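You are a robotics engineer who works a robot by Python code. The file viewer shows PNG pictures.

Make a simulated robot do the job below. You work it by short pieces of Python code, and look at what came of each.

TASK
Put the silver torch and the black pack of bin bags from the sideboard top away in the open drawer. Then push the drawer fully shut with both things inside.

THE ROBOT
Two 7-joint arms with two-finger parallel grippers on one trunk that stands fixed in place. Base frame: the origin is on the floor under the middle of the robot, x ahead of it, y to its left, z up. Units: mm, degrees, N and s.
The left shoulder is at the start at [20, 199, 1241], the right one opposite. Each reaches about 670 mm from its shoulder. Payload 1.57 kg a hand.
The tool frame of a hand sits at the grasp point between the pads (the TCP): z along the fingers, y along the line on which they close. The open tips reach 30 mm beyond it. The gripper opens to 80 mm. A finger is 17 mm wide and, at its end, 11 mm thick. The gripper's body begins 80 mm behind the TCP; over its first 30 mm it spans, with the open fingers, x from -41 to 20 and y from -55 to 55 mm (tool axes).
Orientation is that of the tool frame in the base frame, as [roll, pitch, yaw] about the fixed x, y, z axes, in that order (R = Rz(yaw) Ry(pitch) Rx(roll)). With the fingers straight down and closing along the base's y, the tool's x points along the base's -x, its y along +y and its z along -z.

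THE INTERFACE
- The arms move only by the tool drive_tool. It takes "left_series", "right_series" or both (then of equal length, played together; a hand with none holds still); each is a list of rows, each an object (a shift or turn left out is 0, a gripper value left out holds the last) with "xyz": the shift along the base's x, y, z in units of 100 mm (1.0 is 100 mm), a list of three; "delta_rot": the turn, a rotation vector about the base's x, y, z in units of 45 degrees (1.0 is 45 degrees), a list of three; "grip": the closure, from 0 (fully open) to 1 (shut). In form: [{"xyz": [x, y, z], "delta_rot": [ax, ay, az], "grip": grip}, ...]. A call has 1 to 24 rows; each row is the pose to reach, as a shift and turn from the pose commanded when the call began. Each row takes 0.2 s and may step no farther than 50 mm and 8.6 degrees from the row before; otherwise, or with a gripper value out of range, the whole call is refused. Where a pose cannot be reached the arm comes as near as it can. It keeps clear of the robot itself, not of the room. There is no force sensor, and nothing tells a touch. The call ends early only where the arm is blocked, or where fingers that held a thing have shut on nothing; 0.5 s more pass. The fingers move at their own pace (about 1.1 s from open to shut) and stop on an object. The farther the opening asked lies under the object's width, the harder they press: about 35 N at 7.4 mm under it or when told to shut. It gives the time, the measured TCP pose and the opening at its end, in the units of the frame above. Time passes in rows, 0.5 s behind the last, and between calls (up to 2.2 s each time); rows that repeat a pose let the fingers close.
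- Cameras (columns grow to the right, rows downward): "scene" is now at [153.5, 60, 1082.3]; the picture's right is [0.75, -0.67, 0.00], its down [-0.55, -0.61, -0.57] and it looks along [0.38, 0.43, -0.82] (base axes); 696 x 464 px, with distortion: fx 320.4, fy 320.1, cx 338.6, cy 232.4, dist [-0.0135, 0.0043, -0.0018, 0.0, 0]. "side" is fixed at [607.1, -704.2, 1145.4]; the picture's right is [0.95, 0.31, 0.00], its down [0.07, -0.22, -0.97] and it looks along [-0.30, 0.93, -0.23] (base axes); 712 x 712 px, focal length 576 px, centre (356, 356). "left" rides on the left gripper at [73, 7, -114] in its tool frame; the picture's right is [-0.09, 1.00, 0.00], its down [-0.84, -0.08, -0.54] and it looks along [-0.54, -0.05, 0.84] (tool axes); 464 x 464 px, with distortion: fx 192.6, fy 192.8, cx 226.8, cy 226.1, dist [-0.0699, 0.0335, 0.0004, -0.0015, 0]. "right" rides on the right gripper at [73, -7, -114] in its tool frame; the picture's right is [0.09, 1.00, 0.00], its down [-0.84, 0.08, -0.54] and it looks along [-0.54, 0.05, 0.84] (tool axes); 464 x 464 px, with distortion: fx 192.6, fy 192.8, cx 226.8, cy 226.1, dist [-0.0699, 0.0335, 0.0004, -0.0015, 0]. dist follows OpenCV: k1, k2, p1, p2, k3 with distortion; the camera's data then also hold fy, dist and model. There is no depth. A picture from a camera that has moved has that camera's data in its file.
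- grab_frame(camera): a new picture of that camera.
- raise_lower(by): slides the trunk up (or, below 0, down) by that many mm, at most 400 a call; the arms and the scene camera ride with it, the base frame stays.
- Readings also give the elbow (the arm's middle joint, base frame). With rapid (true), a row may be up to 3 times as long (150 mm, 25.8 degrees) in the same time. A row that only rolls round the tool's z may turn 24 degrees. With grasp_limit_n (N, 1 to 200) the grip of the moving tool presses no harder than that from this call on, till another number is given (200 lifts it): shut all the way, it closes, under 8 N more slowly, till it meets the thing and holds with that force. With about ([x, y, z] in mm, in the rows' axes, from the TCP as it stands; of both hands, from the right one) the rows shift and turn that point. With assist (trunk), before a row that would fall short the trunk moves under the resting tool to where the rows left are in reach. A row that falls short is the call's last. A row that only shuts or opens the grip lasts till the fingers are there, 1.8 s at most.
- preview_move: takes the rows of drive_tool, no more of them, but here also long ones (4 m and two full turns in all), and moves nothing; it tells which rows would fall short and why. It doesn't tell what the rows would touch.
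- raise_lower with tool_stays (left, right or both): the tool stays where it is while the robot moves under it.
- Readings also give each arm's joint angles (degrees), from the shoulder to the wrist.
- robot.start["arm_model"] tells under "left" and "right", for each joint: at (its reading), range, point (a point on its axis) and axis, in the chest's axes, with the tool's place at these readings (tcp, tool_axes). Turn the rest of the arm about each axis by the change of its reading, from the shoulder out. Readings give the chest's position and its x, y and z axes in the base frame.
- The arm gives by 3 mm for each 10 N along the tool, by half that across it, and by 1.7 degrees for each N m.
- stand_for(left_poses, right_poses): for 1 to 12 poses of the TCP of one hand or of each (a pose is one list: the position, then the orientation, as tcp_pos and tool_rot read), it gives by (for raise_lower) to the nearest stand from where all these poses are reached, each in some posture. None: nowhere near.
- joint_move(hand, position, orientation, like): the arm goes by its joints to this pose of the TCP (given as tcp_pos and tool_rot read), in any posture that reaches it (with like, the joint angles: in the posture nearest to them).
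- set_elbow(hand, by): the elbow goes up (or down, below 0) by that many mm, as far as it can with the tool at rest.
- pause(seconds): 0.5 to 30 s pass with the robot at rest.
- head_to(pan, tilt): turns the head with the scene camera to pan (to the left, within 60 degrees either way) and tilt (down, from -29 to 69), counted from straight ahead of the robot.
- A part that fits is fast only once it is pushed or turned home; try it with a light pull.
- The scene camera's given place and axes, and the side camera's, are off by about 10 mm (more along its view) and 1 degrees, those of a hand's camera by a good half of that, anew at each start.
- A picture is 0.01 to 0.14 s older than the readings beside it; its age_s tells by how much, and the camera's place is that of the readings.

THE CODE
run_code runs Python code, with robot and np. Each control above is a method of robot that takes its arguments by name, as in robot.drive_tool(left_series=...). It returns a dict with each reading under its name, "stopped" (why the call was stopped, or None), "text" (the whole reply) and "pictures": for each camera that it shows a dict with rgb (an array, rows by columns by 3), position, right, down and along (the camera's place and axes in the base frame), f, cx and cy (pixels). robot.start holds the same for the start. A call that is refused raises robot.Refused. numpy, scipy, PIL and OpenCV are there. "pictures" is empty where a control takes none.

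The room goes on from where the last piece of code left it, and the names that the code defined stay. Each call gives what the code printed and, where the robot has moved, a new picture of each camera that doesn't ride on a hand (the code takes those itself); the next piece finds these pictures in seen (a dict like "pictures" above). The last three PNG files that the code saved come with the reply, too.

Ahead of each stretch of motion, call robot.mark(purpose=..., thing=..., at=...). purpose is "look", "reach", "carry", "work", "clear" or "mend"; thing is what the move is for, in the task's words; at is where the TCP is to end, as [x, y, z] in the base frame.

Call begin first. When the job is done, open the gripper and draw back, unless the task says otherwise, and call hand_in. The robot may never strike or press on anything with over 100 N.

Request:
begin()

```text
The code runs in /workdir/runs/start0.
clock: 0.0
left_tcp_pos: [227.5, 305.6, 1058.1]
left_tool_rot: [180.0, -0.1, 179.9]
left_opening: 80.2
left_joint angles: [18.1, 83.1, -7.0, 132.6, 92.7, -102.6, 44.4]
left_elbow: [57.8, 434.4, 1220.0]
right_tcp_pos: [349.1, 20.1, 1072.4]
right_tool_rot: [-180.0, 0.0, -179.9]
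right_opening: 79.9
right_joint angles: [88.4, 1.6, -77.4, 75.2, -94.8, 101.7, -107.0]
right_elbow: [258.1, -179.2, 1242.1]
trunk travel left (down, up): [-616.0, 624.0]
chest position: [-0.2, -0.2, 1239.9]
chest axes: [[1.0, 0.0, 0.0], [0.0, 1.0, 0.0], [0.0, 0.0, 1.0]]
head pan, tilt: [48.2, 55.2]
at 0 s; pictures: scene, side
```

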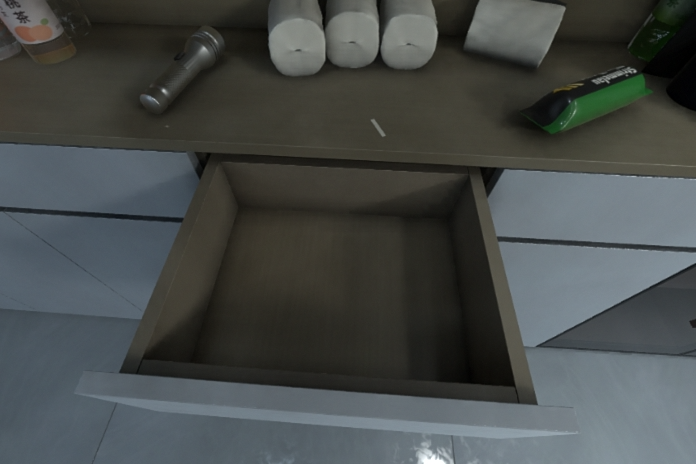

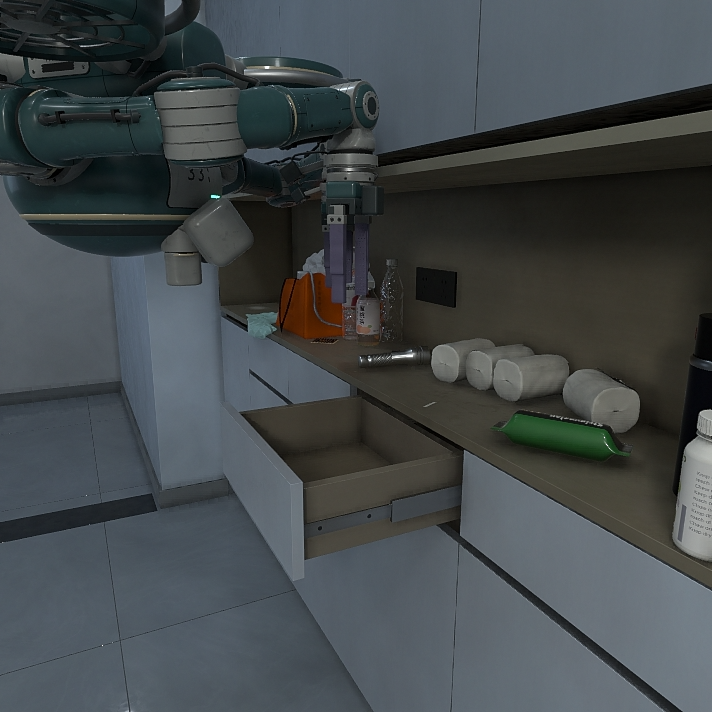

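```python
import numpy as np, cv2, json
from PIL import Image
print(robot.start.keys())
print(robot.start['text'])
print(json.dumps(robot.start['arm_model'],default=lambda o:o.tolist()))
P0={}
for c in ['scene','side','left','right']:
    r=robot.grab_frame(camera=c)
    p=r['pictures'][c]; P0[c]=p
    print(c,{k:v for k,v in p.items() if k!='rgb'})
def save(p,name,scale=2,box=None):
    im=Image.fromarray(np.asarray(p['rgb']).astype(np.uint8))
    if box: im=im.crop(box)
    im=im.resize((int(im.width*scale),int(im.height*scale)),Image.LANCZOS); im.save(name)
save(P0['scene'],'scene.png',2)
save(P0['left'],'left.png',2)
save(P0['right'],'right.png',2)
```

```text
dict_keys(['stopped', 'text', 'clock', 'left_tcp_pos', 'left_tool_rot', 'left_opening', 'left_joint angles', 'left_elbow', 'right_tcp_pos', 'right_tool_rot', 'right_opening', 'right_joint angles', 'right_elbow', 'trunk travel left (down, up)', 'chest position', 'chest axes', 'head pan, tilt', 'pictures', 'arm_model'])
clock: 0.0
left_tcp_pos: [227.5, 305.6, 1058.1]
left_tool_rot: [180.0, -0.1, 179.9]
left_opening: 80.2
left_joint angles: [18.1, 83.1, -7.0, 132.6, 92.7, -102.6, 44.4]
left_elbow: [57.8, 434.4, 1220.0]
right_tcp_pos: [349.1, 20.1, 1072.4]
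right_tool_rot: [-180.0, 0.0, -179.9]
right_opening: 79.9
right_joint angles: [88.4, 1.6, -77.4, 75.2, -94.8, 101.7, -107.0]
right_elbow: [258.1, -179.2, 1242.1]
trunk travel left (down, up): [-616.0, 624.0]
chest position: [-0.2, -0.2, 1239.9]
chest axes: [[1.0, 0.0, 0.0], [0.0, 1.0, 0.0], [0.0, 0.0, 1.0]]
head pan, tilt: [48.2, 55.2]
{"left": {"at": [18.07, 83.12, -7.02, 132.6, 92.7, -102.65, 44.4], "range": [[-66.0, 170.0], [-23.0, 147.0], [-147.0, 147.0], [2.0, 144.0], [-164.0, 164.0], [-115.0, 115.0], [-172.0, 172.0]], "point": [[20.0, 137.8, 0.0], [20.0, 198.9, 0.0], [22.7, 270.2, -8.2], [54.6, 436.0, -22.2], [122.0, 406.7, -5.5], [226.6, 304.2, 27.3], [226.6, 304.2, -27.7]], "axis": [[0.0, -1.0, 0.0], [0.9507, 0.0, 0.3101], [-0.0372, -0.9928, 0.1139], [0.1893, -0.1189, -0.9747], [-0.6971, 0.6828, -0.2187], [-0.6996, -0.7145, -0.0003], [0.0, -0.0004, 1.0]], "slides": [false, false, false, false, false, false, false], "tcp": [226.7, 304.3, -182.7], "tool_axes": [[-1.0, 0.0, 0.0], [0.0, 1.0, 0.0004], [0.0, 0.0004, -1.0]]}, "right": {"at": [88.43, 1.63, -77.42, 75.25, -94.79, 101.7, -107.04], "range": [[-66.0, 170.0], [-23.0, 147.0], [-147.0, 147.0], [2.0, 144.0], [-164.0, 164.0], [-115.0, 115.0], [-172.0, 172.0]], "point": [[20.0, -137.8, 0.0], [20.0, -198.9, 0.0], [91.7, -201.0, -2.0], [259.9, -180.2, -0.9], [305.3, -121.3, 11.3], [348.4, 19.3, 41.8], [348.4, 19.3, -13.2]], "axis": [[0.0, -1.0, 0.0], [-0.0274, 0.0, -0.9996], [0.9992, -0.0284, -0.0274], [0.0206, -0.2177, 0.9758], [0.287, 0.9362, 0.2028], [-0.9561, 0.2931, -0.0001], [0.0001, 0.0001, -1.0]], "slides": [false, false, false, false, false, false, false], "tcp": [348.4, 19.3, -168.2], "tool_axes": [[-1.0, 0.0002, -0.0001], [0.0002, 1.0, 0.0001], [0.0001, 0.0001, -1.0]]}}
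scene {'position': array([ 153.5,   60. , 1082.3]), 'right': array([ 0.7454, -0.6666,  0.    ]), 'down': array([-0.5475, -0.6122, -0.5706]), 'along': array([ 0.3804,  0.4253, -0.8213]), 'f': 320.4, 'cx': 338.6, 'cy': 232.4, 'fy': 320.1, 'dist': array([-0.0135,  0.0043, -0.0018,  0.    ,  0.    ]), 'model': 'radial', 'age_s': 0.04}
side {'position': array([ 607.1, -704.2, 1145.4]), 'right': array([0.9508, 0.3098, 0.    ]), 'down': array([ 0.0711, -0.2181, -0.9733]), 'along': array([-0.3015,  0.9254, -0.2294]), 'f': 576.5, 'cx': 356.0, 'cy': 356.0, 'age_s': 0.092}
left {'position': array([ 153. ,  310.7, 1171.3]), 'right': array([0.0926, 0.9957, 0.0012]), 'down': array([ 0.8361, -0.0784,  0.543 ]), 'along': array([ 0.5407, -0.0493, -0.8398]), 'f': 192.6, 'cx': 226.8, 'cy': 226.1, 'fy': 192.8, 'dist': array([-0.0699,  0.0335,  0.0004, -0.0015,  0.    ]), 'model': 'radial', 'age_s': 0.052}
right {'position': array([ 276.1,   13.5, 1187.5]), 'right': array([-0.0926,  0.9957, -0.001 ]), 'down': array([0.8367, 0.0783, 0.5421]), 'along': array([ 0.5398,  0.0493, -0.8403]), 'f': 192.6, 'cx': 226.8, 'cy': 226.1, 'fy': 192.8, 'dist': array([-0.0699,  0.0335,  0.0004, -0.0015,  0.    ]), 'model': 'radial', 'age_s': 0.022}
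at 0 s; pictures: scene.png, left.png, right.png
```

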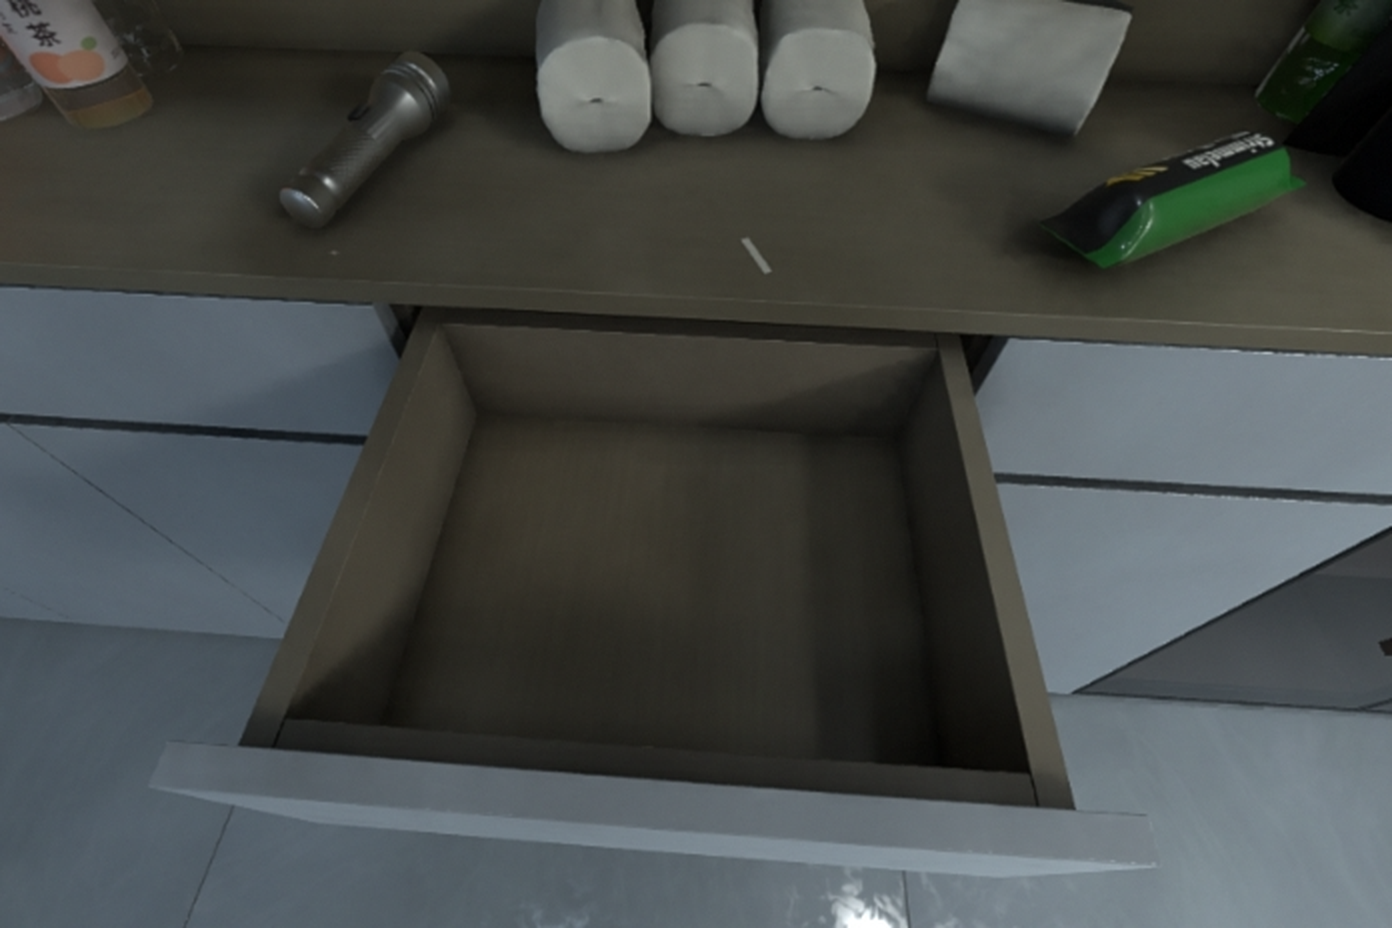

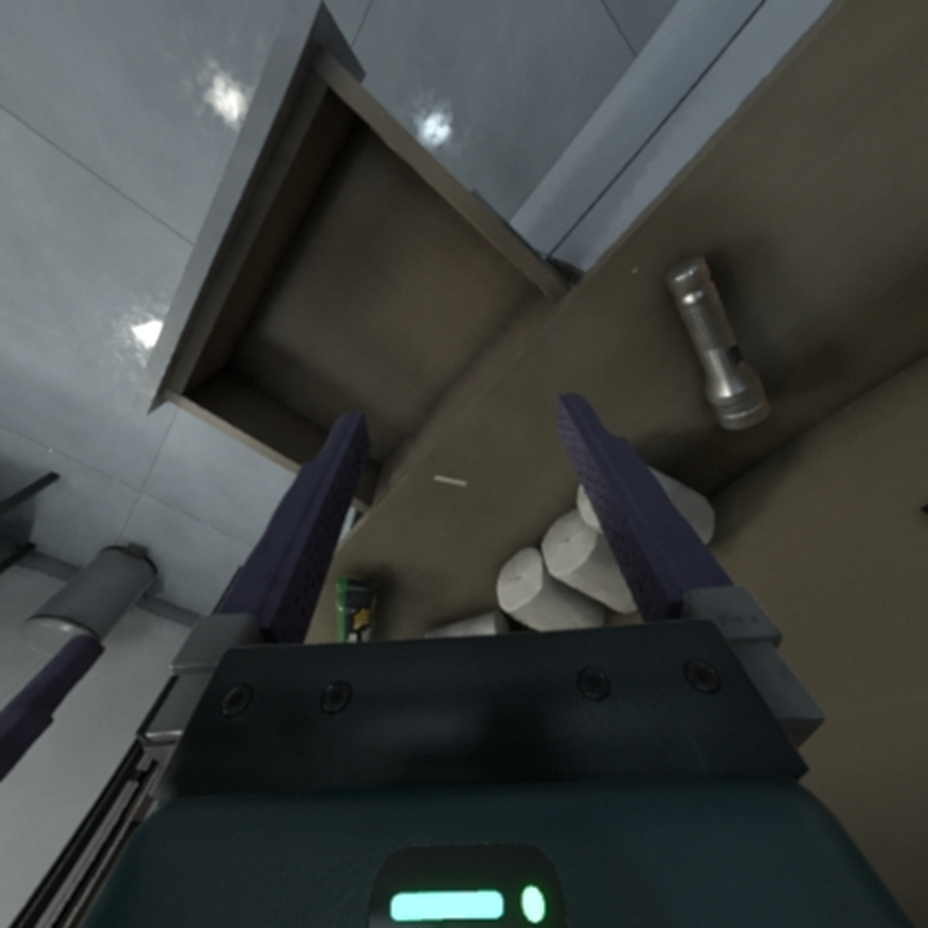

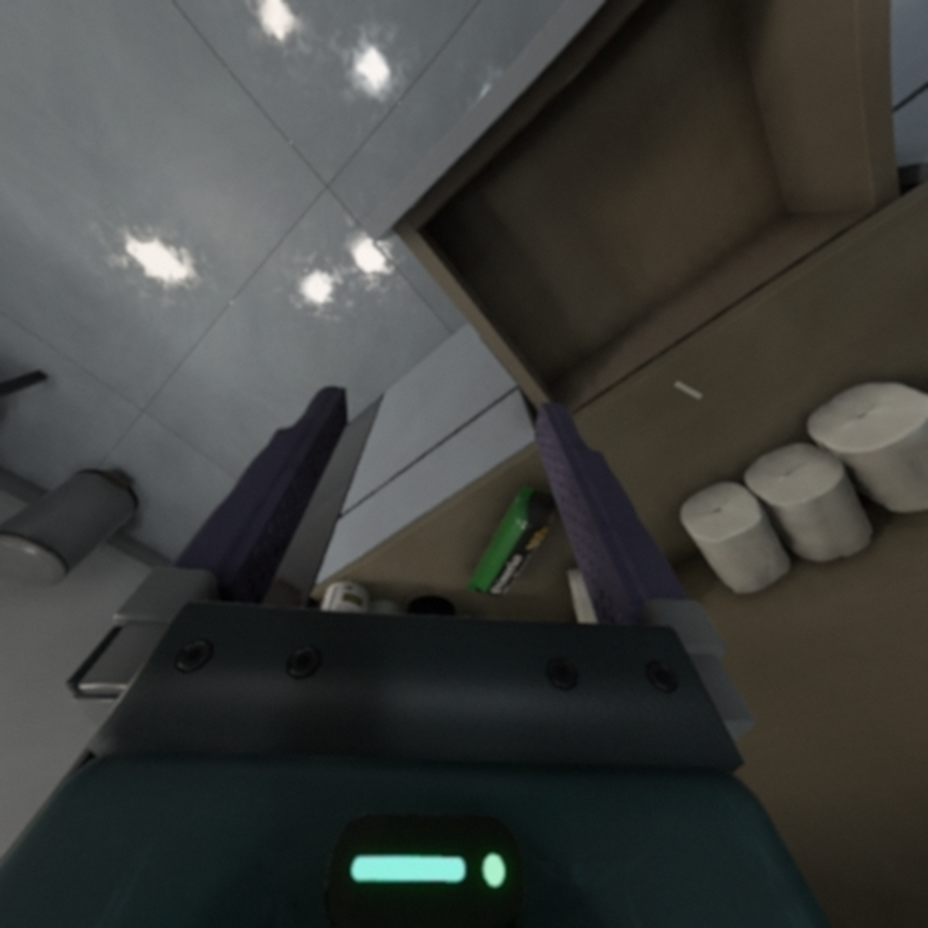

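```python
def crop(p,name,box,scale,gain=1.0,gamma=1.0,grid=None):
    a=np.asarray(p['rgb']).astype(float)/255
    a=np.clip((a*gain)**gamma,0,1)*255
    im=Image.fromarray(a.astype(np.uint8)).crop(box)
    im=im.resize((int(im.width*scale),int(im.height*scale)),Image.BICUBIC)
    im.save(name)
crop(P0['side'],'a.png',(200,300,480,600),5,1.3,0.8)
crop(P0['side'],'b.png',(420,280,712,580),5,1.3,0.8)
crop(P0['scene'],'c.png',(440,0,696,200),6,1.3,0.7)
```

```text
at 0 s; pictures: a.png, b.png, c.png
```

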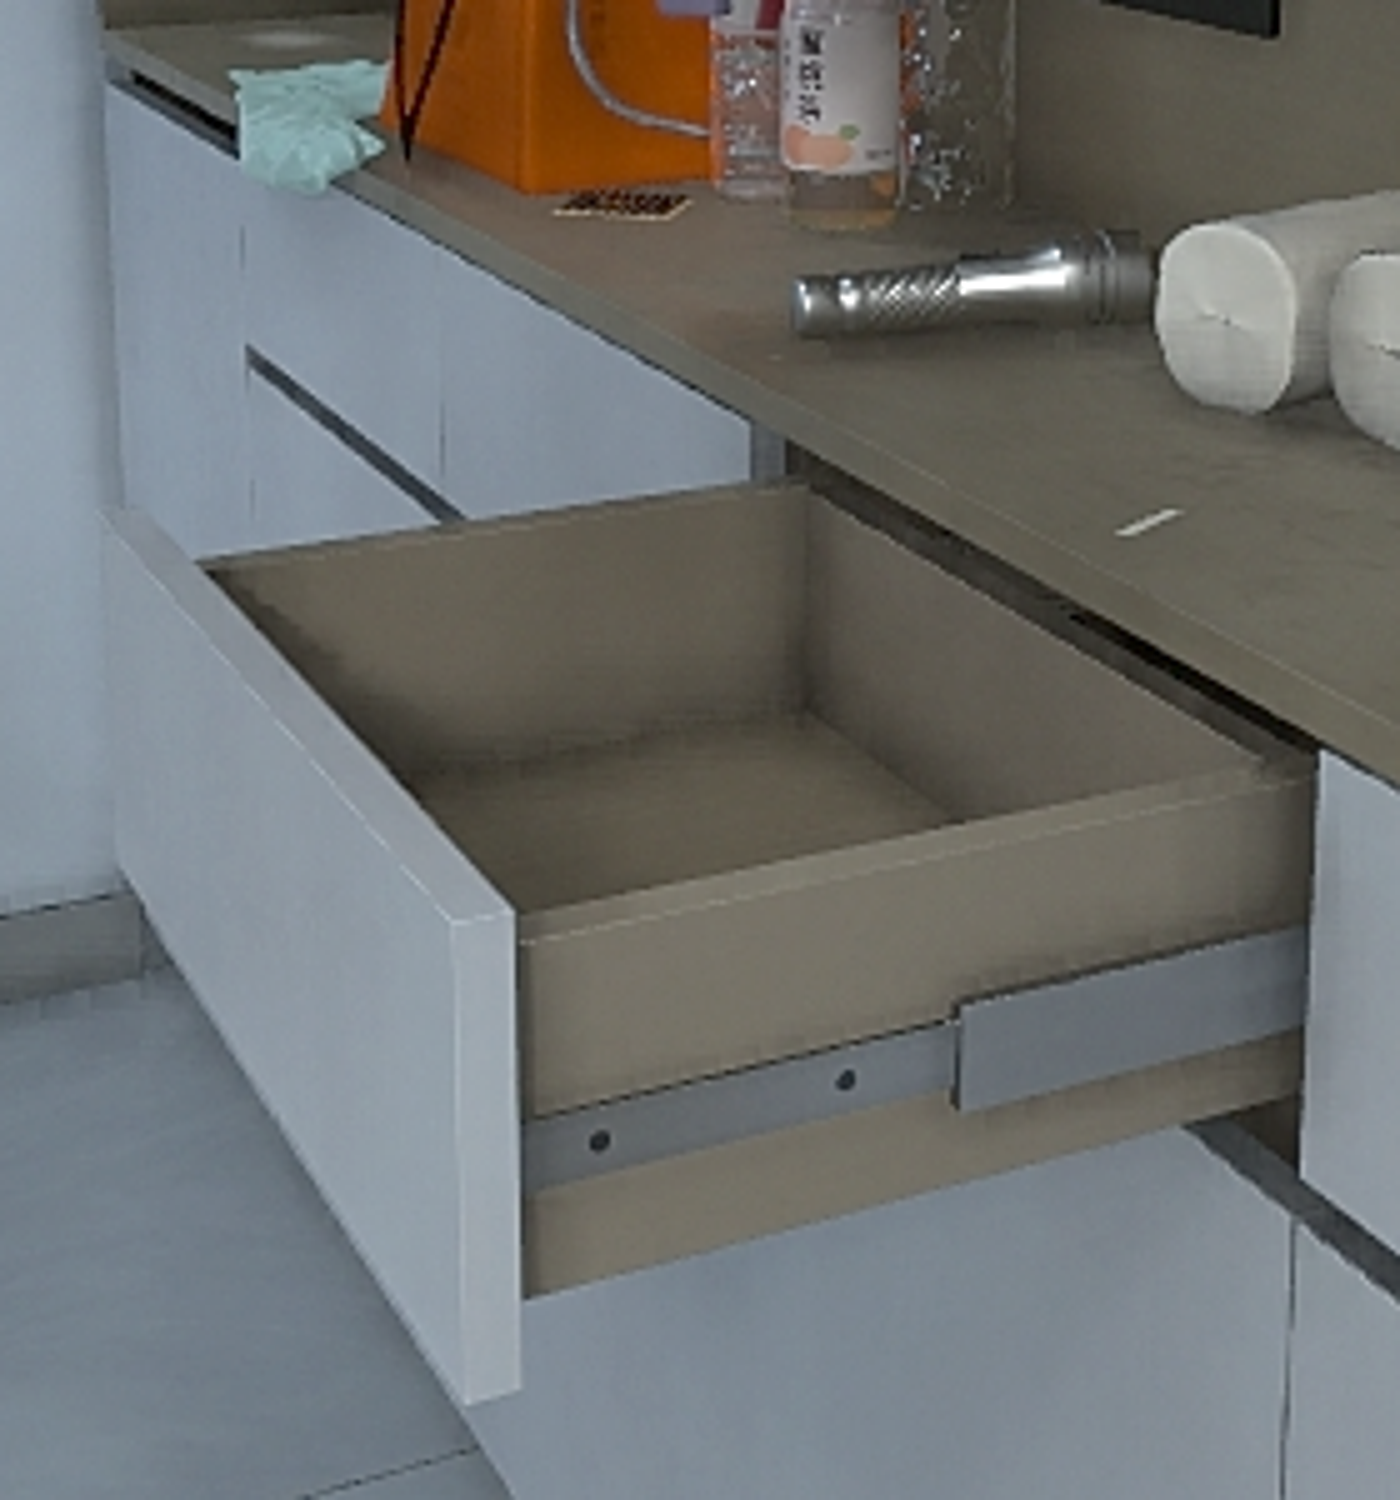

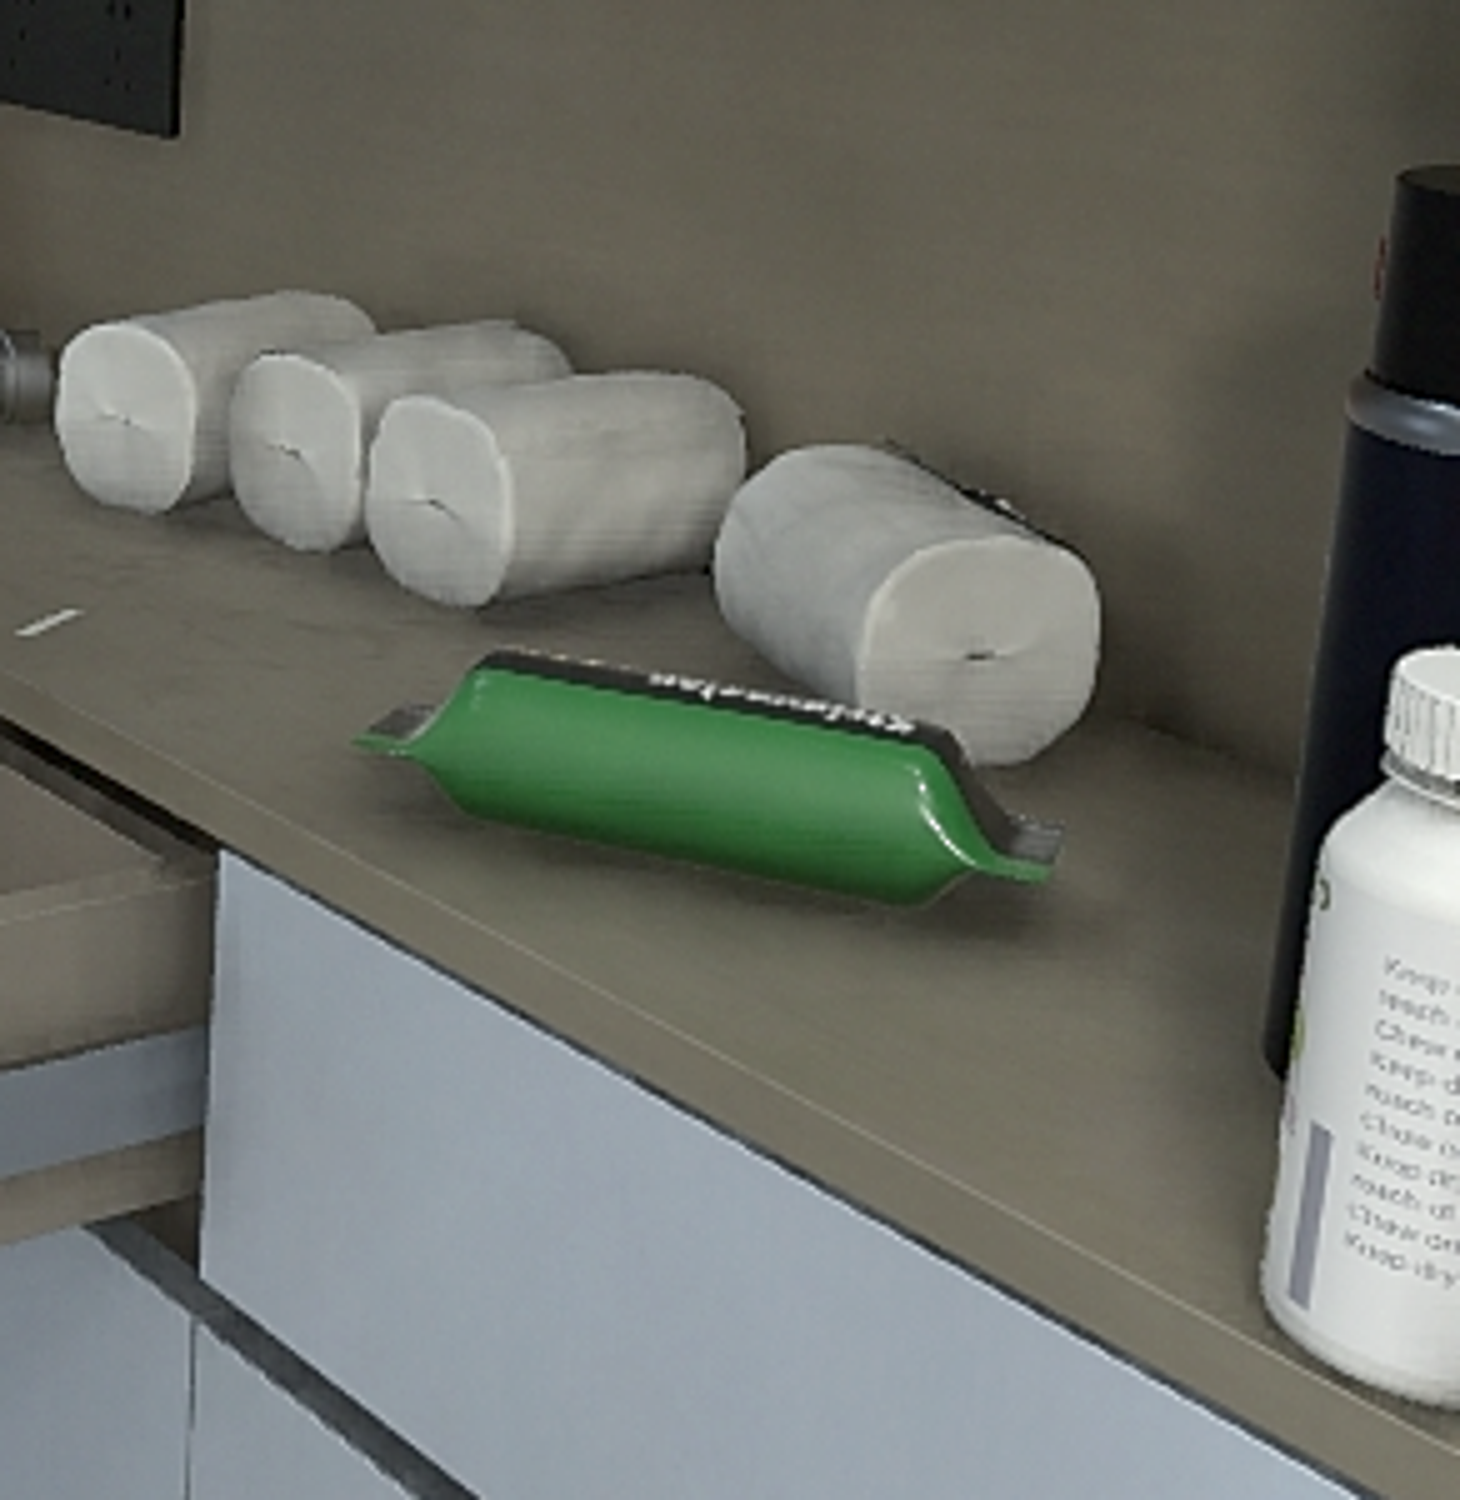

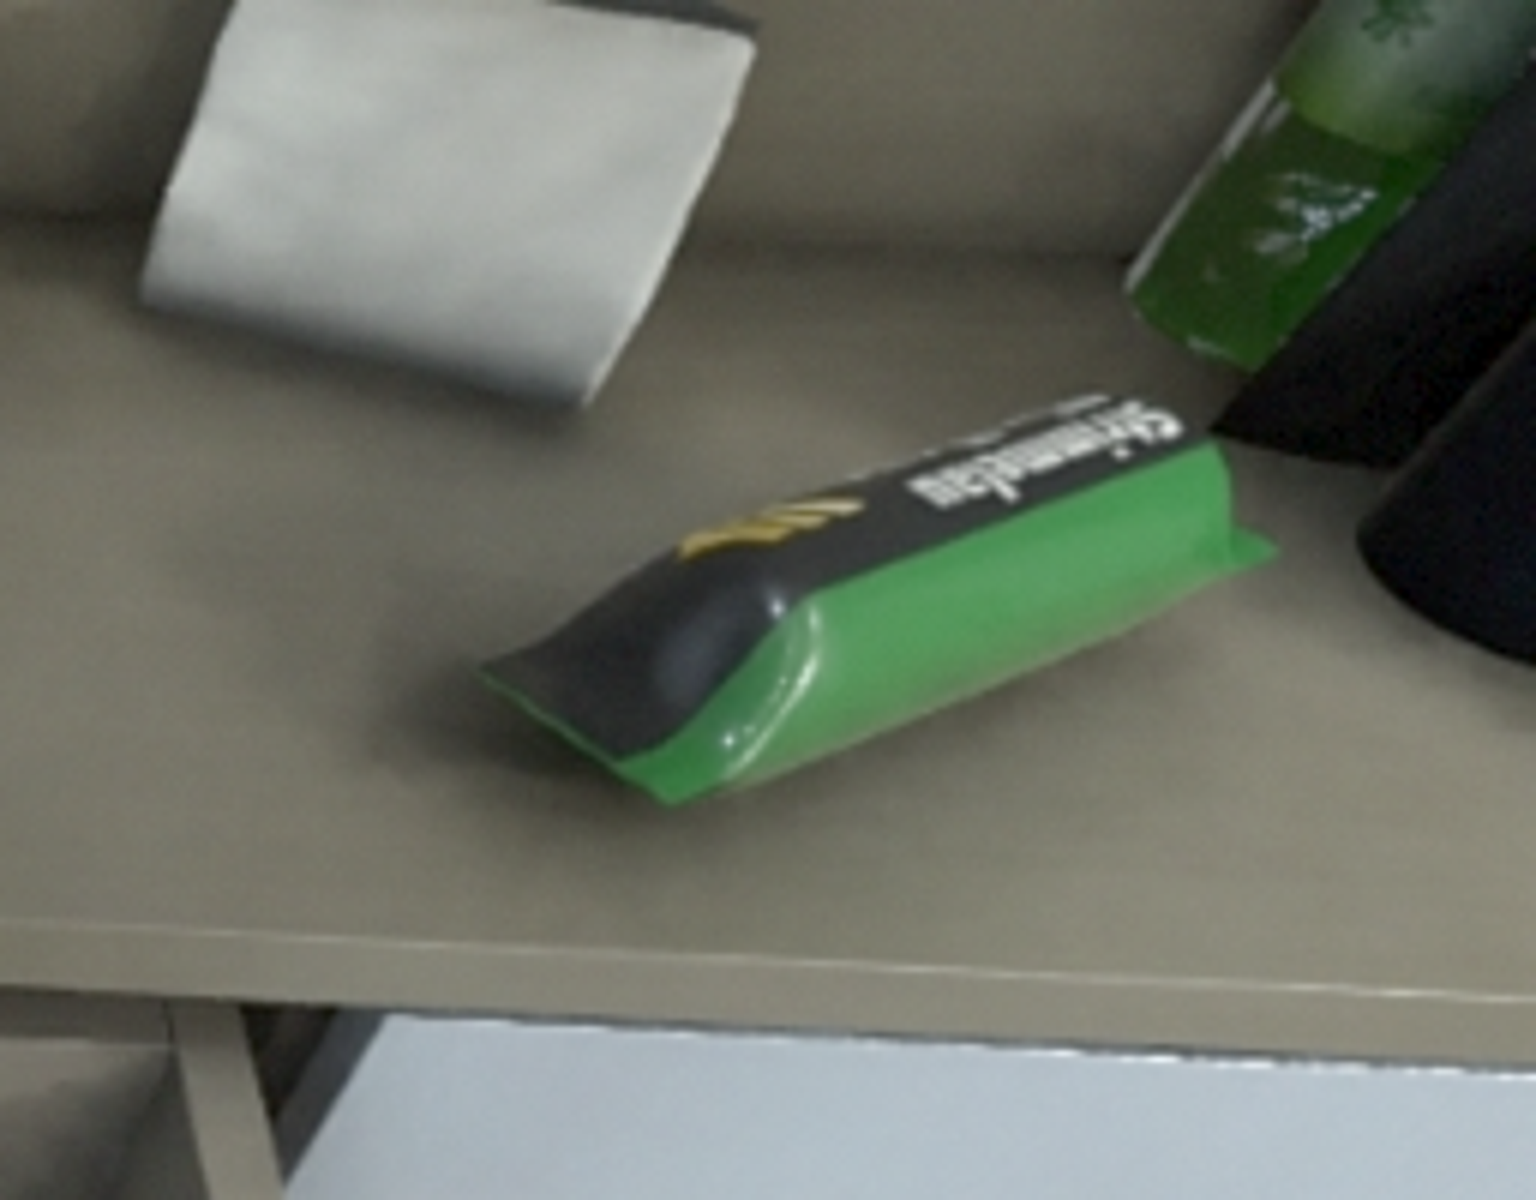

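```python
crop(P0['left'],'a.png',(60,0,400,340),4,1.3,0.7)
crop(P0['right'],'b.png',(140,0,464,324),4,1.3,0.7)
crop(P0['scene'],'c.png',(0,0,348,232),4,1.3,0.7)
```

```text
at 0 s; pictures: a.png, b.png, c.png
```

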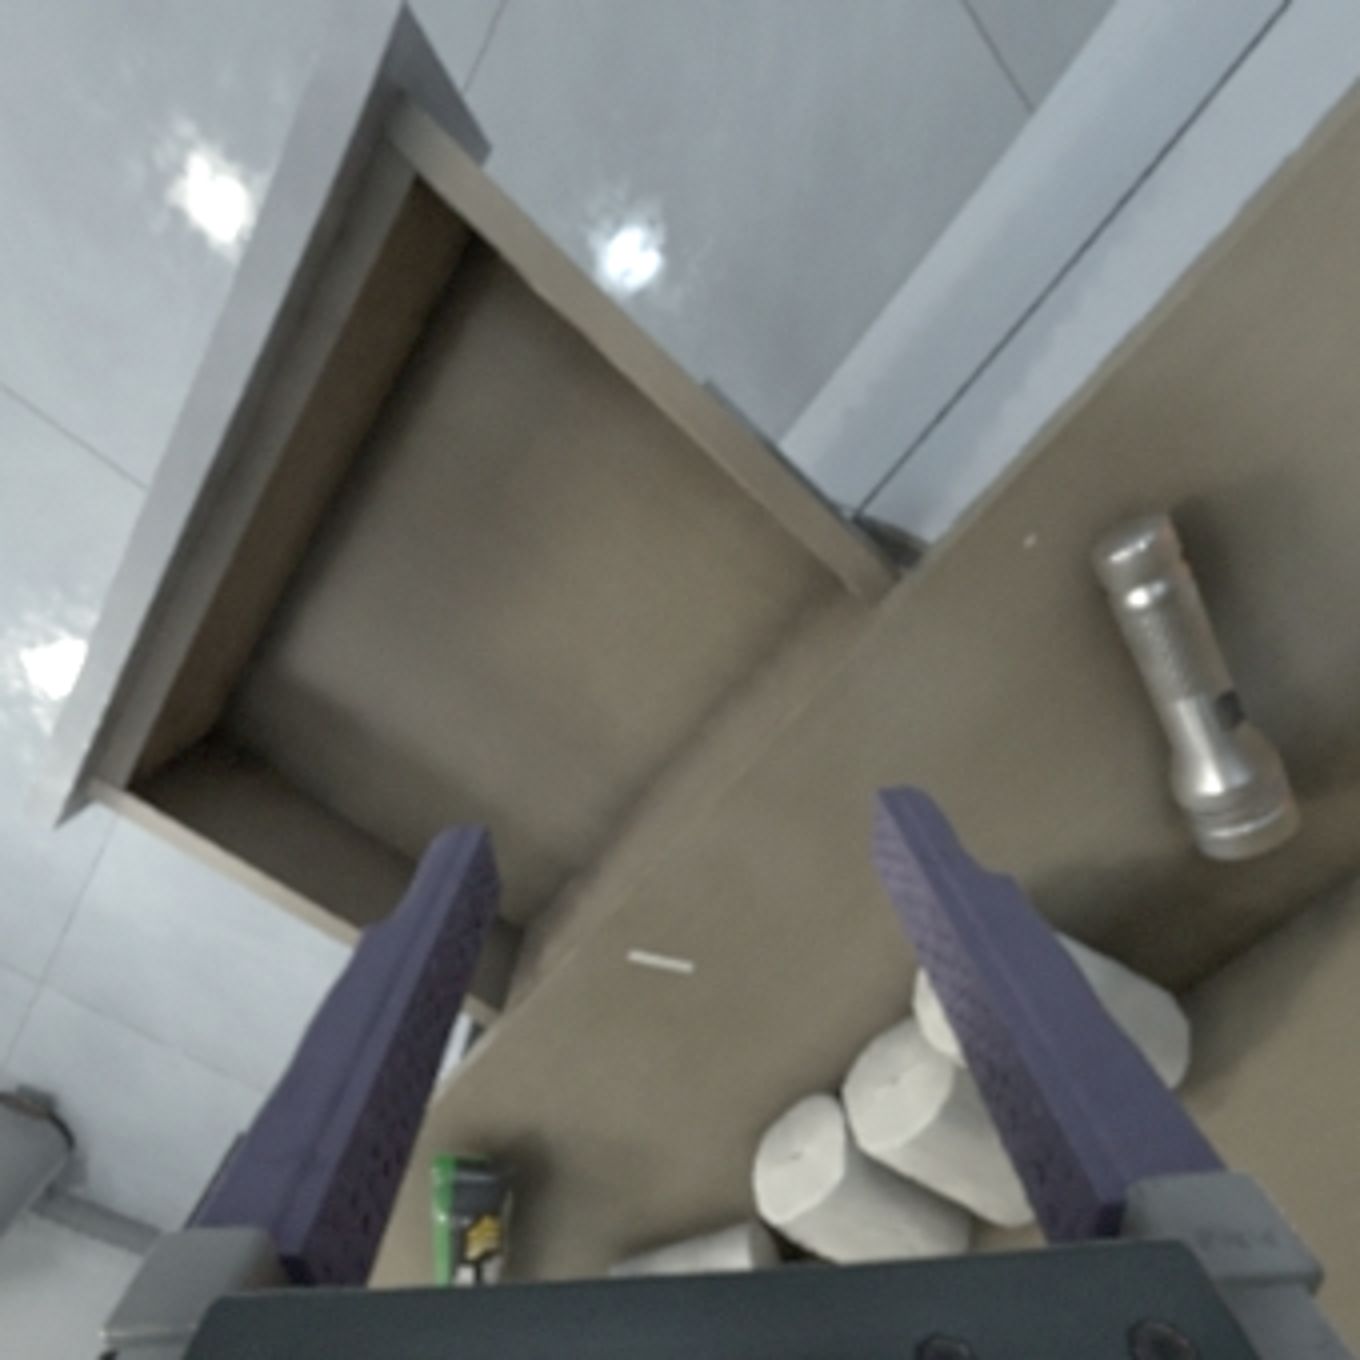

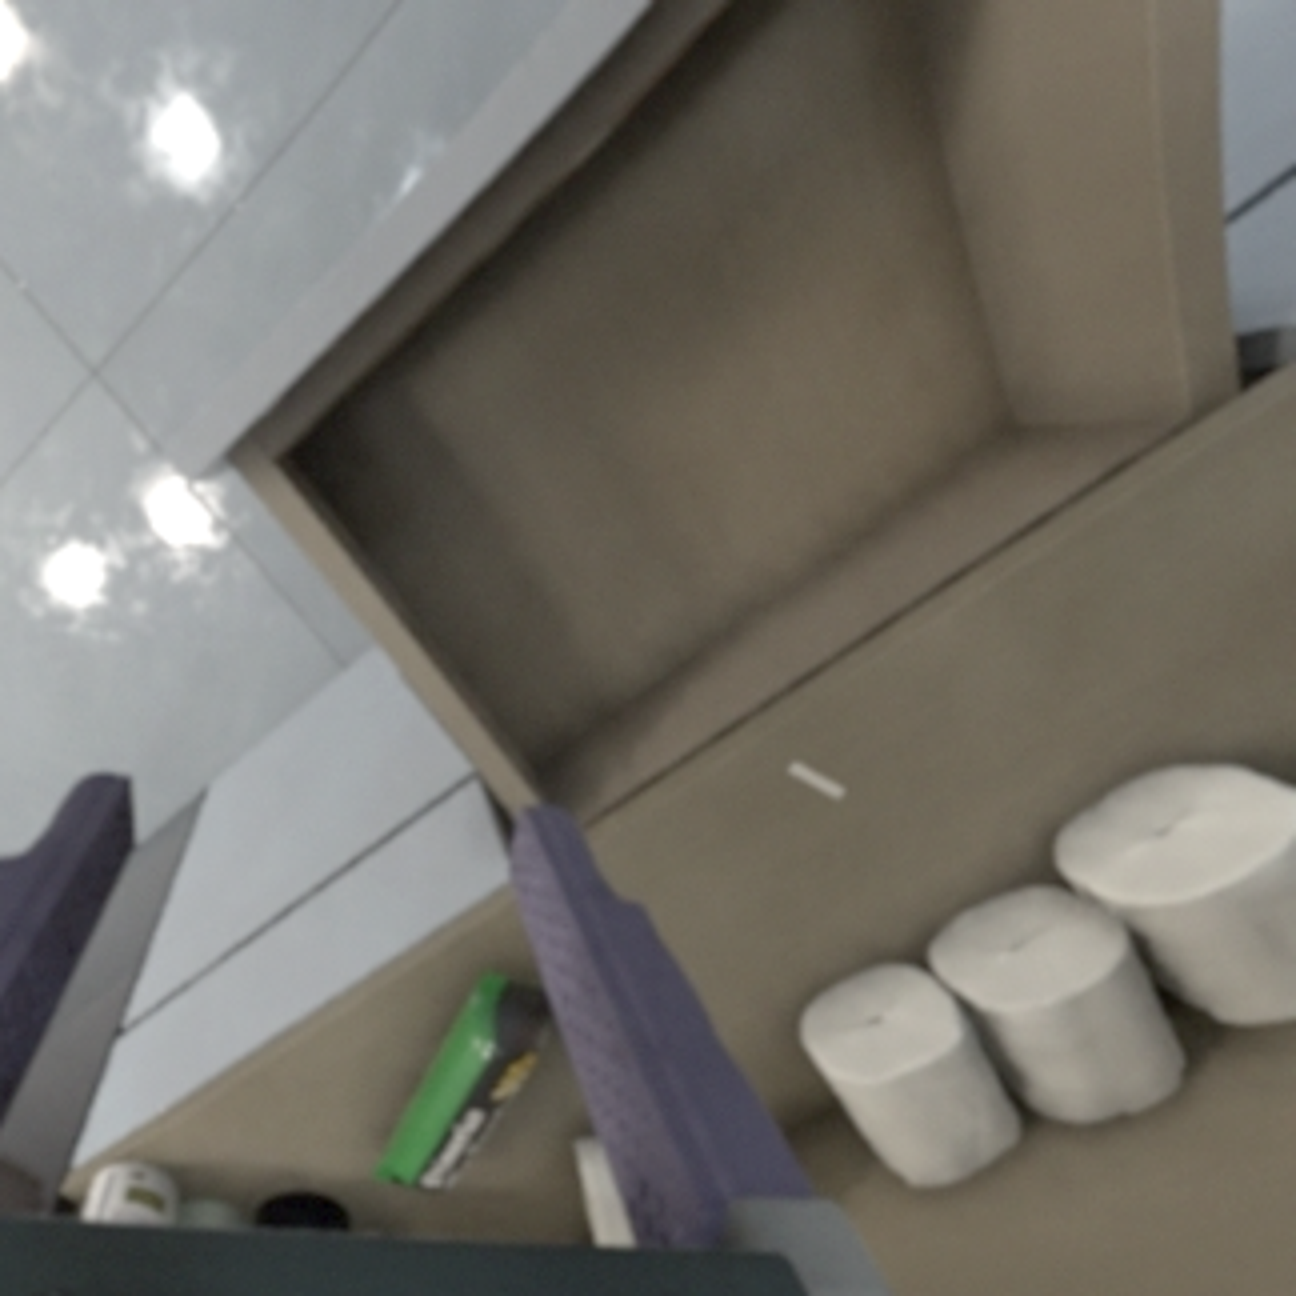

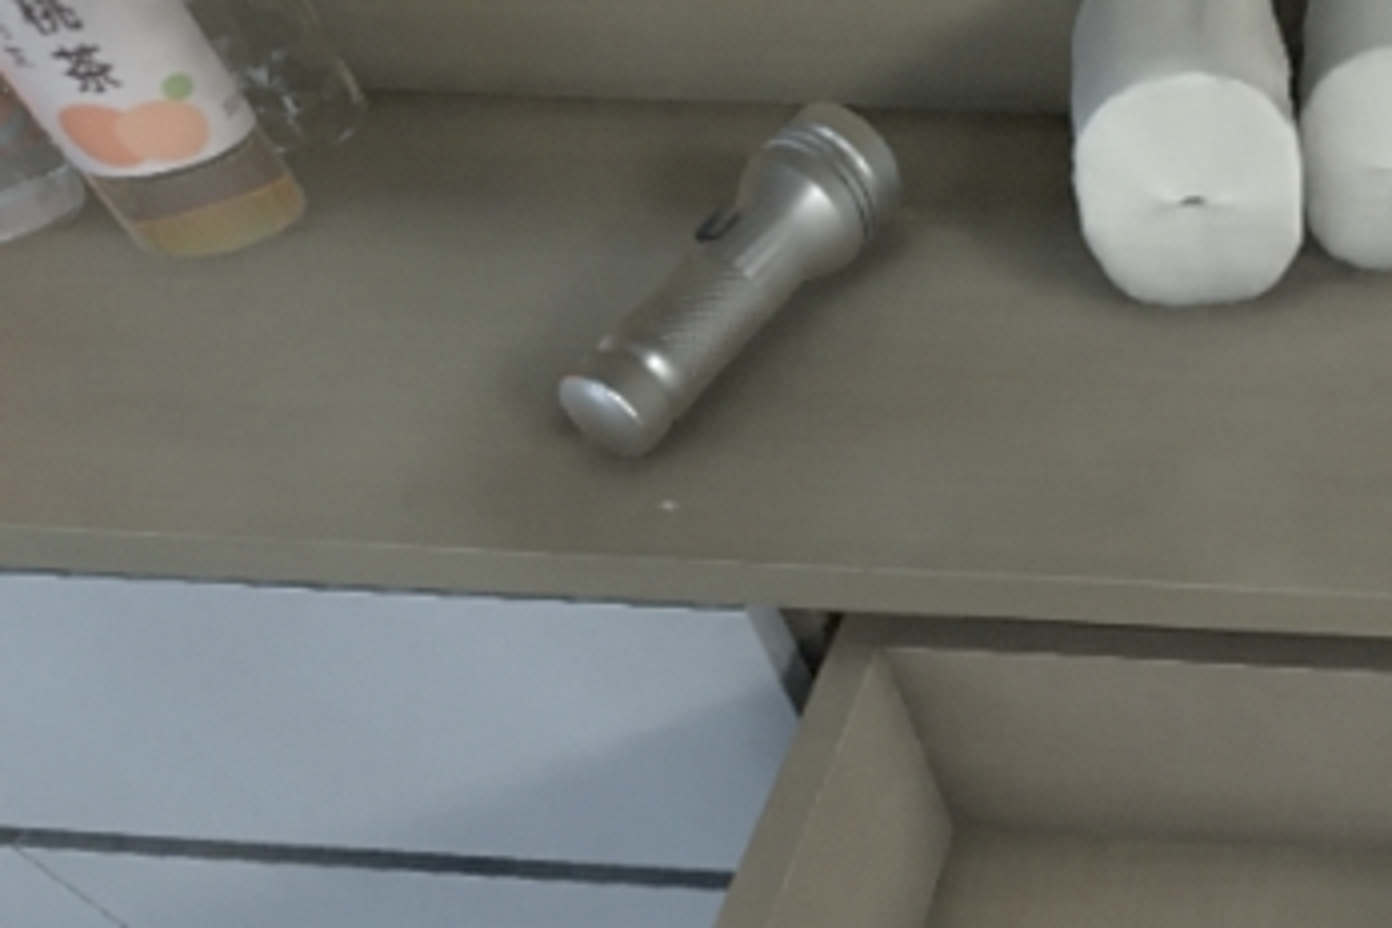

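```python
from scipy.spatial.transform import Rotation as Ro
from scipy.optimize import least_squares
np.set_printoptions(precision=1,suppress=True,linewidth=150)
def camof(p):
    R=np.stack([p['right'],p['down'],p['along']],1).astype(float)
    u,s,vt=np.linalg.svd(R); R=u@vt
    K=np.array([[p['f'],0,p['cx']],[0,p.get('fy',p['f']),p['cy']],[0,0,1.]])
    return dict(R=R,t=np.array(p['position'],float),K=K,d=np.array(p.get('dist',np.zeros(5)),float))
def corr(c,x):
    c=dict(c); c['t']=c['t']+c['R']@x[:3]; c['R']=c['R']@Ro.from_rotvec(np.radians(x[3:6])).as_matrix(); return c
def proj(c,X):
    X=np.atleast_2d(np.array(X,float)); Y=(X-c['t'])@c['R']
    x=Y[:,0]/Y[:,2]; y=Y[:,1]/Y[:,2]; r2=x*x+y*y; k1,k2,p1,p2,k3=c['d']
    s=1+k1*r2+k2*r2**2+k3*r2**3
    xd=x*s+2*p1*x*y+p2*(r2+2*x*x); yd=y*s+p1*(r2+2*y*y)+2*p2*x*y
    return np.stack([c['K'][0,0]*xd+c['K'][0,2],c['K'][1,1]*yd+c['K'][1,2]],1)
def ray(c,uv):
    n=cv2.undistortPointsIter(np.array([[uv]],float),c['K'],c['d'],None,None,(3,100,1e-9))[0,0]
    v=c['R']@np.array([n[0],n[1],1]); return v/np.linalg.norm(v)
def onz(c,uv,z):
    v=ray(c,uv); return c['t']+v*(z-c['t'][2])/v[2]
def tri(obs):
    A=np.zeros((3,3));b=np.zeros(3)
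    for c,uv in obs:
        v=ray(c,uv);M=np.eye(3)-np.outer(v,v);A+=M;b+=M@c['t']
    return np.linalg.solve(A,b)
C0={k:camof(v) for k,v in P0.items()}
S2=lambda x,y:('scene',(x/2,y/2)); S4=lambda x,y:('scene',(x/4,y/4)); S6=lambda x,y:('scene',(x/6+440,y/6))
L=lambda x,y:('left',(x/4+60,y/4)); Rr=lambda x,y:('right',(x/4+140,y/4))
A=lambda x,y:('side',(x/5+200,y/5+300)); B=lambda x,y:('side',(x/5+420,y/5+280))
pts={
'tape1':[S2(768,272),L(628,956),Rr(790,767),A(1120,533)],
'tape2':[S2(745,239),L(692,967),Rr(843,795),A(1178,512)],
'roll1':[S4(1190,201),Rr(1163,832),A(1225,320)],
'roll2':[S2(706,85),L(895,1081),Rr(1017,945),B(290,451)],
'roll3':[S2(818,89),L(797,1155),Rr(877,1019),B(432,502)],
'crumb':[S4(668,505),L(1030,541),A(775,357)],
'dr_top_BL':[S4(878,650),Rr(1188,420),A(808,487)],
'dr_bot_BL':[S4(952,826),Rr(1012,425),A(806,708)],
'dr_top_BR':[S6(172,1043),A(1258,768)],
'fr_R_out':[S2(1157,866),A(455,922)],
'fr_R_in':[S2(1146,816),A(514,910)],
'fr_L_out':[S2(150,786),A(103,512)],
'fr_L_in':[S2(167,742),L(405,3),A(137,508)],
'in_FL':[S2(287,719),L(417,175)],
'in_FR':[S2(1029,773),L(130,790),Rr(275,459)],
'nb_R':[S6(385,1017),A(1320,752)],
'pk_NL':[S6(672,803),B(352,741),Rr(487,975),L(436,1158)],
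'pk_NR':[S6(1278,549),B(1048,878),Rr(376,1174)],
'pk_FL':[S6(475,672),B(405,705),L(505,1160)],
}
names=list(pts); cn=list(C0)
X0=np.array([tri([(C0[c],uv) for c,uv in pts[n]]) for n in names])
sig={'scene':[6,6,10,.6,.6,.6],'side':[6,6,10,.6,.6,.6],'left':[3,3,5,.35,.35,.35],'right':[3,3,5,.35,.35,.35]}
def res(x):
    cs={c:corr(C0[c],x[6*i:6*i+6]) for i,c in enumerate(cn)}
    X=x[24:].reshape(-1,3); r=[]
    for n,Xi in zip(names,X):
        for c,uv in pts[n]: r+=list((proj(cs[c],Xi)[0]-uv)/0.7)
    for i,c in enumerate(cn): r+=list(x[6*i:6*i+6]/sig[c])
    return np.array(r)
sol=least_squares(res,np.r_[np.zeros(24),X0.ravel()],loss='soft_l1')
CX={c:sol.x[6*i:6*i+6] for i,c in enumerate(cn)}
C={c:corr(C0[c],CX[c]) for c in cn}
for c in cn: print(c,np.round(CX[c],2).tolist())
X=dict(zip(names,sol.x[24:].reshape(-1,3)))
for n,x0 in zip(names,X0): print(n,x0,X[n],[round(float(np.linalg.norm(proj(C[c],X[n])[0]-uv)),1) for c,uv in pts[n]])
```

```text
scene [-0.58, 5.61, -3.75, -0.31, 0.02, -1.08]
side [-1.78, -0.21, -3.71, -0.14, -0.57, -0.47]
left [-0.95, 0.28, 0.28, 0.31, -0.21, 0.09]
right [2.48, 1.04, 1.35, -0.17, 0.21, 0.29]
tape1 [413.5 264.4 819. ] [408.6 262.9 819.9] [0.5, 0.2, 0.6, 0.2]
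tape2 [427.4 300.2 817.2] [422.2 298.2 818.2] [0.1, 0.3, 0.3, 0.1]
roll1 [418.8 445.8 855.4] [412.1 443.9 855.6] [0.0, 0.0, 0.0]
roll2 [491.3 411.4 855.8] [484.2 407.7 857.8] [0.3, 0.4, 0.1, 0.2]
roll3 [549.8 355.1 855.5] [542.5 352.2 857.7] [0.3, 0.1, 0.5, 0.2]
crumb [218.1 464.9 819.9] [210.1 460.3 817.2] [0.1, 0.3, 0.2]
dr_top_BL [248.7 405.8 779.1] [242.6 407.2 774.6] [0.9, 0.2, 0.9]
dr_bot_BL [249.1 404.5 681.5] [243.6 406.1 676.6] [0.5, 0.9, 0.1]
dr_top_BR [484.6 172.3 778.5] [476.8 167.8 779.6] [1.6, 1.6]
fr_R_out [299.5 -51.4 798.1] [296.1 -58.9 797.9] [0.1, 0.3]
fr_R_in [312.3 -40.6 798.5] [308.8 -47.8 798.5] [0.0, 0.0]
fr_L_out [ 24.2 229.9 801. ] [ 16.  219.6 797.8] [0.1, 0.4]
fr_L_in [ 33.6 238.7 802.9] [ 25.6 233.5 795.9] [0.1, 0.3, 0.9]
in_FL [ 68.1 225.4 787.6] [ 61.4 221.  775.8] [0.2, 0.4]
in_FR [299.9 -12.9 773.8] [298.8 -13.6 775.1] [0.2, 0.4, 0.6]
nb_R [506.7 141.1 797.4] [499.3 137.6 798.2] [0.2, 0.3]
pk_NL [544.1 121.8 842.6] [538.2 121.3 844.3] [0.7, 0.4, 0.5, 0.7]
pk_NR [726.5  75.7 841.9] [721.9  76.9 845.2] [0.2, 0.3, 1.0]
pk_FL [556.3 169.2 841.4] [549.3 169.3 841.5] [0.4, 0.2, 1.6]
at 0 s; pictures: none, as the robot has not moved
```

```python
th=np.radians(45.2)
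W=np.array([np.cos(th),np.sin(th),0]); U=np.array([np.sin(th),-np.cos(th),0]); Z=np.array([0,0,1.])
def uw(X): X=np.array(X,float); return np.array([X@U,X@W,X[2]])
def xyz(u,w,z): return u*U+w*W+z*Z
for n in names: print(n,uw(X[n]))
def onw(c,uv,w):
    v=ray(c,uv); return c['t']+v*(w-c['t']@W)/(v@W)
print('edge',[uw(onz(C['scene'],uv,818)) for uv in [(0,131),(200,141),(440,153.5),(696,166.5)]])
print('wall',[uw(onz(C['scene'],uv,818)) for uv in [(100,22.5),(250,28),(450,36),(600,42)]])
crop(P0['side'],'a.png',(180,0,712,330),3,1.3,0.7)
crop(P0['side'],'b.png',(0,0,400,330),3.5,1.3,0.7)
```

```text
tape1 [104.7 474.4 819.9]
tape2 [ 89.5 509.1 818.2]
roll1 [-20.3 605.3 855.6]
roll2 [ 56.3 630.4 857.8]
roll3 [136.8 632.2 857.7]
crumb [-175.3  474.6  817.2]
dr_top_BL [-114.7  459.9  774.6]
dr_bot_BL [-113.3  459.8  676.6]
dr_top_BR [220.1 455.1 779.6]
fr_R_out [251.6 166.8 797.9]
fr_R_in [252.8 183.7 798.5]
fr_L_out [-143.4  167.1  797.8]
fr_L_in [-146.4  183.7  795.9]
in_FL [-112.2  200.1  775.8]
in_FR [221.6 200.9 775.1]
nb_R [257.3 449.5 798.2]
pk_NL [296.4 465.4 844.3]
pk_NR [458.  563.2 845.2]
pk_FL [270.5 507.2 841.5]
edge [array([-381.4,  447.5,  818. ]), array([-123.4,  449.2,  818. ]), array([171.8, 450.1, 818. ]), array([477.3, 451.8, 818. ])]
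wall [array([-403.5,  750.6,  818. ]), array([-129.8,  753. ,  818. ]), array([223.5, 755.9, 818. ]), array([483.7, 759.6, 818. ])]
at 0 s; pictures: a.png, b.png
```

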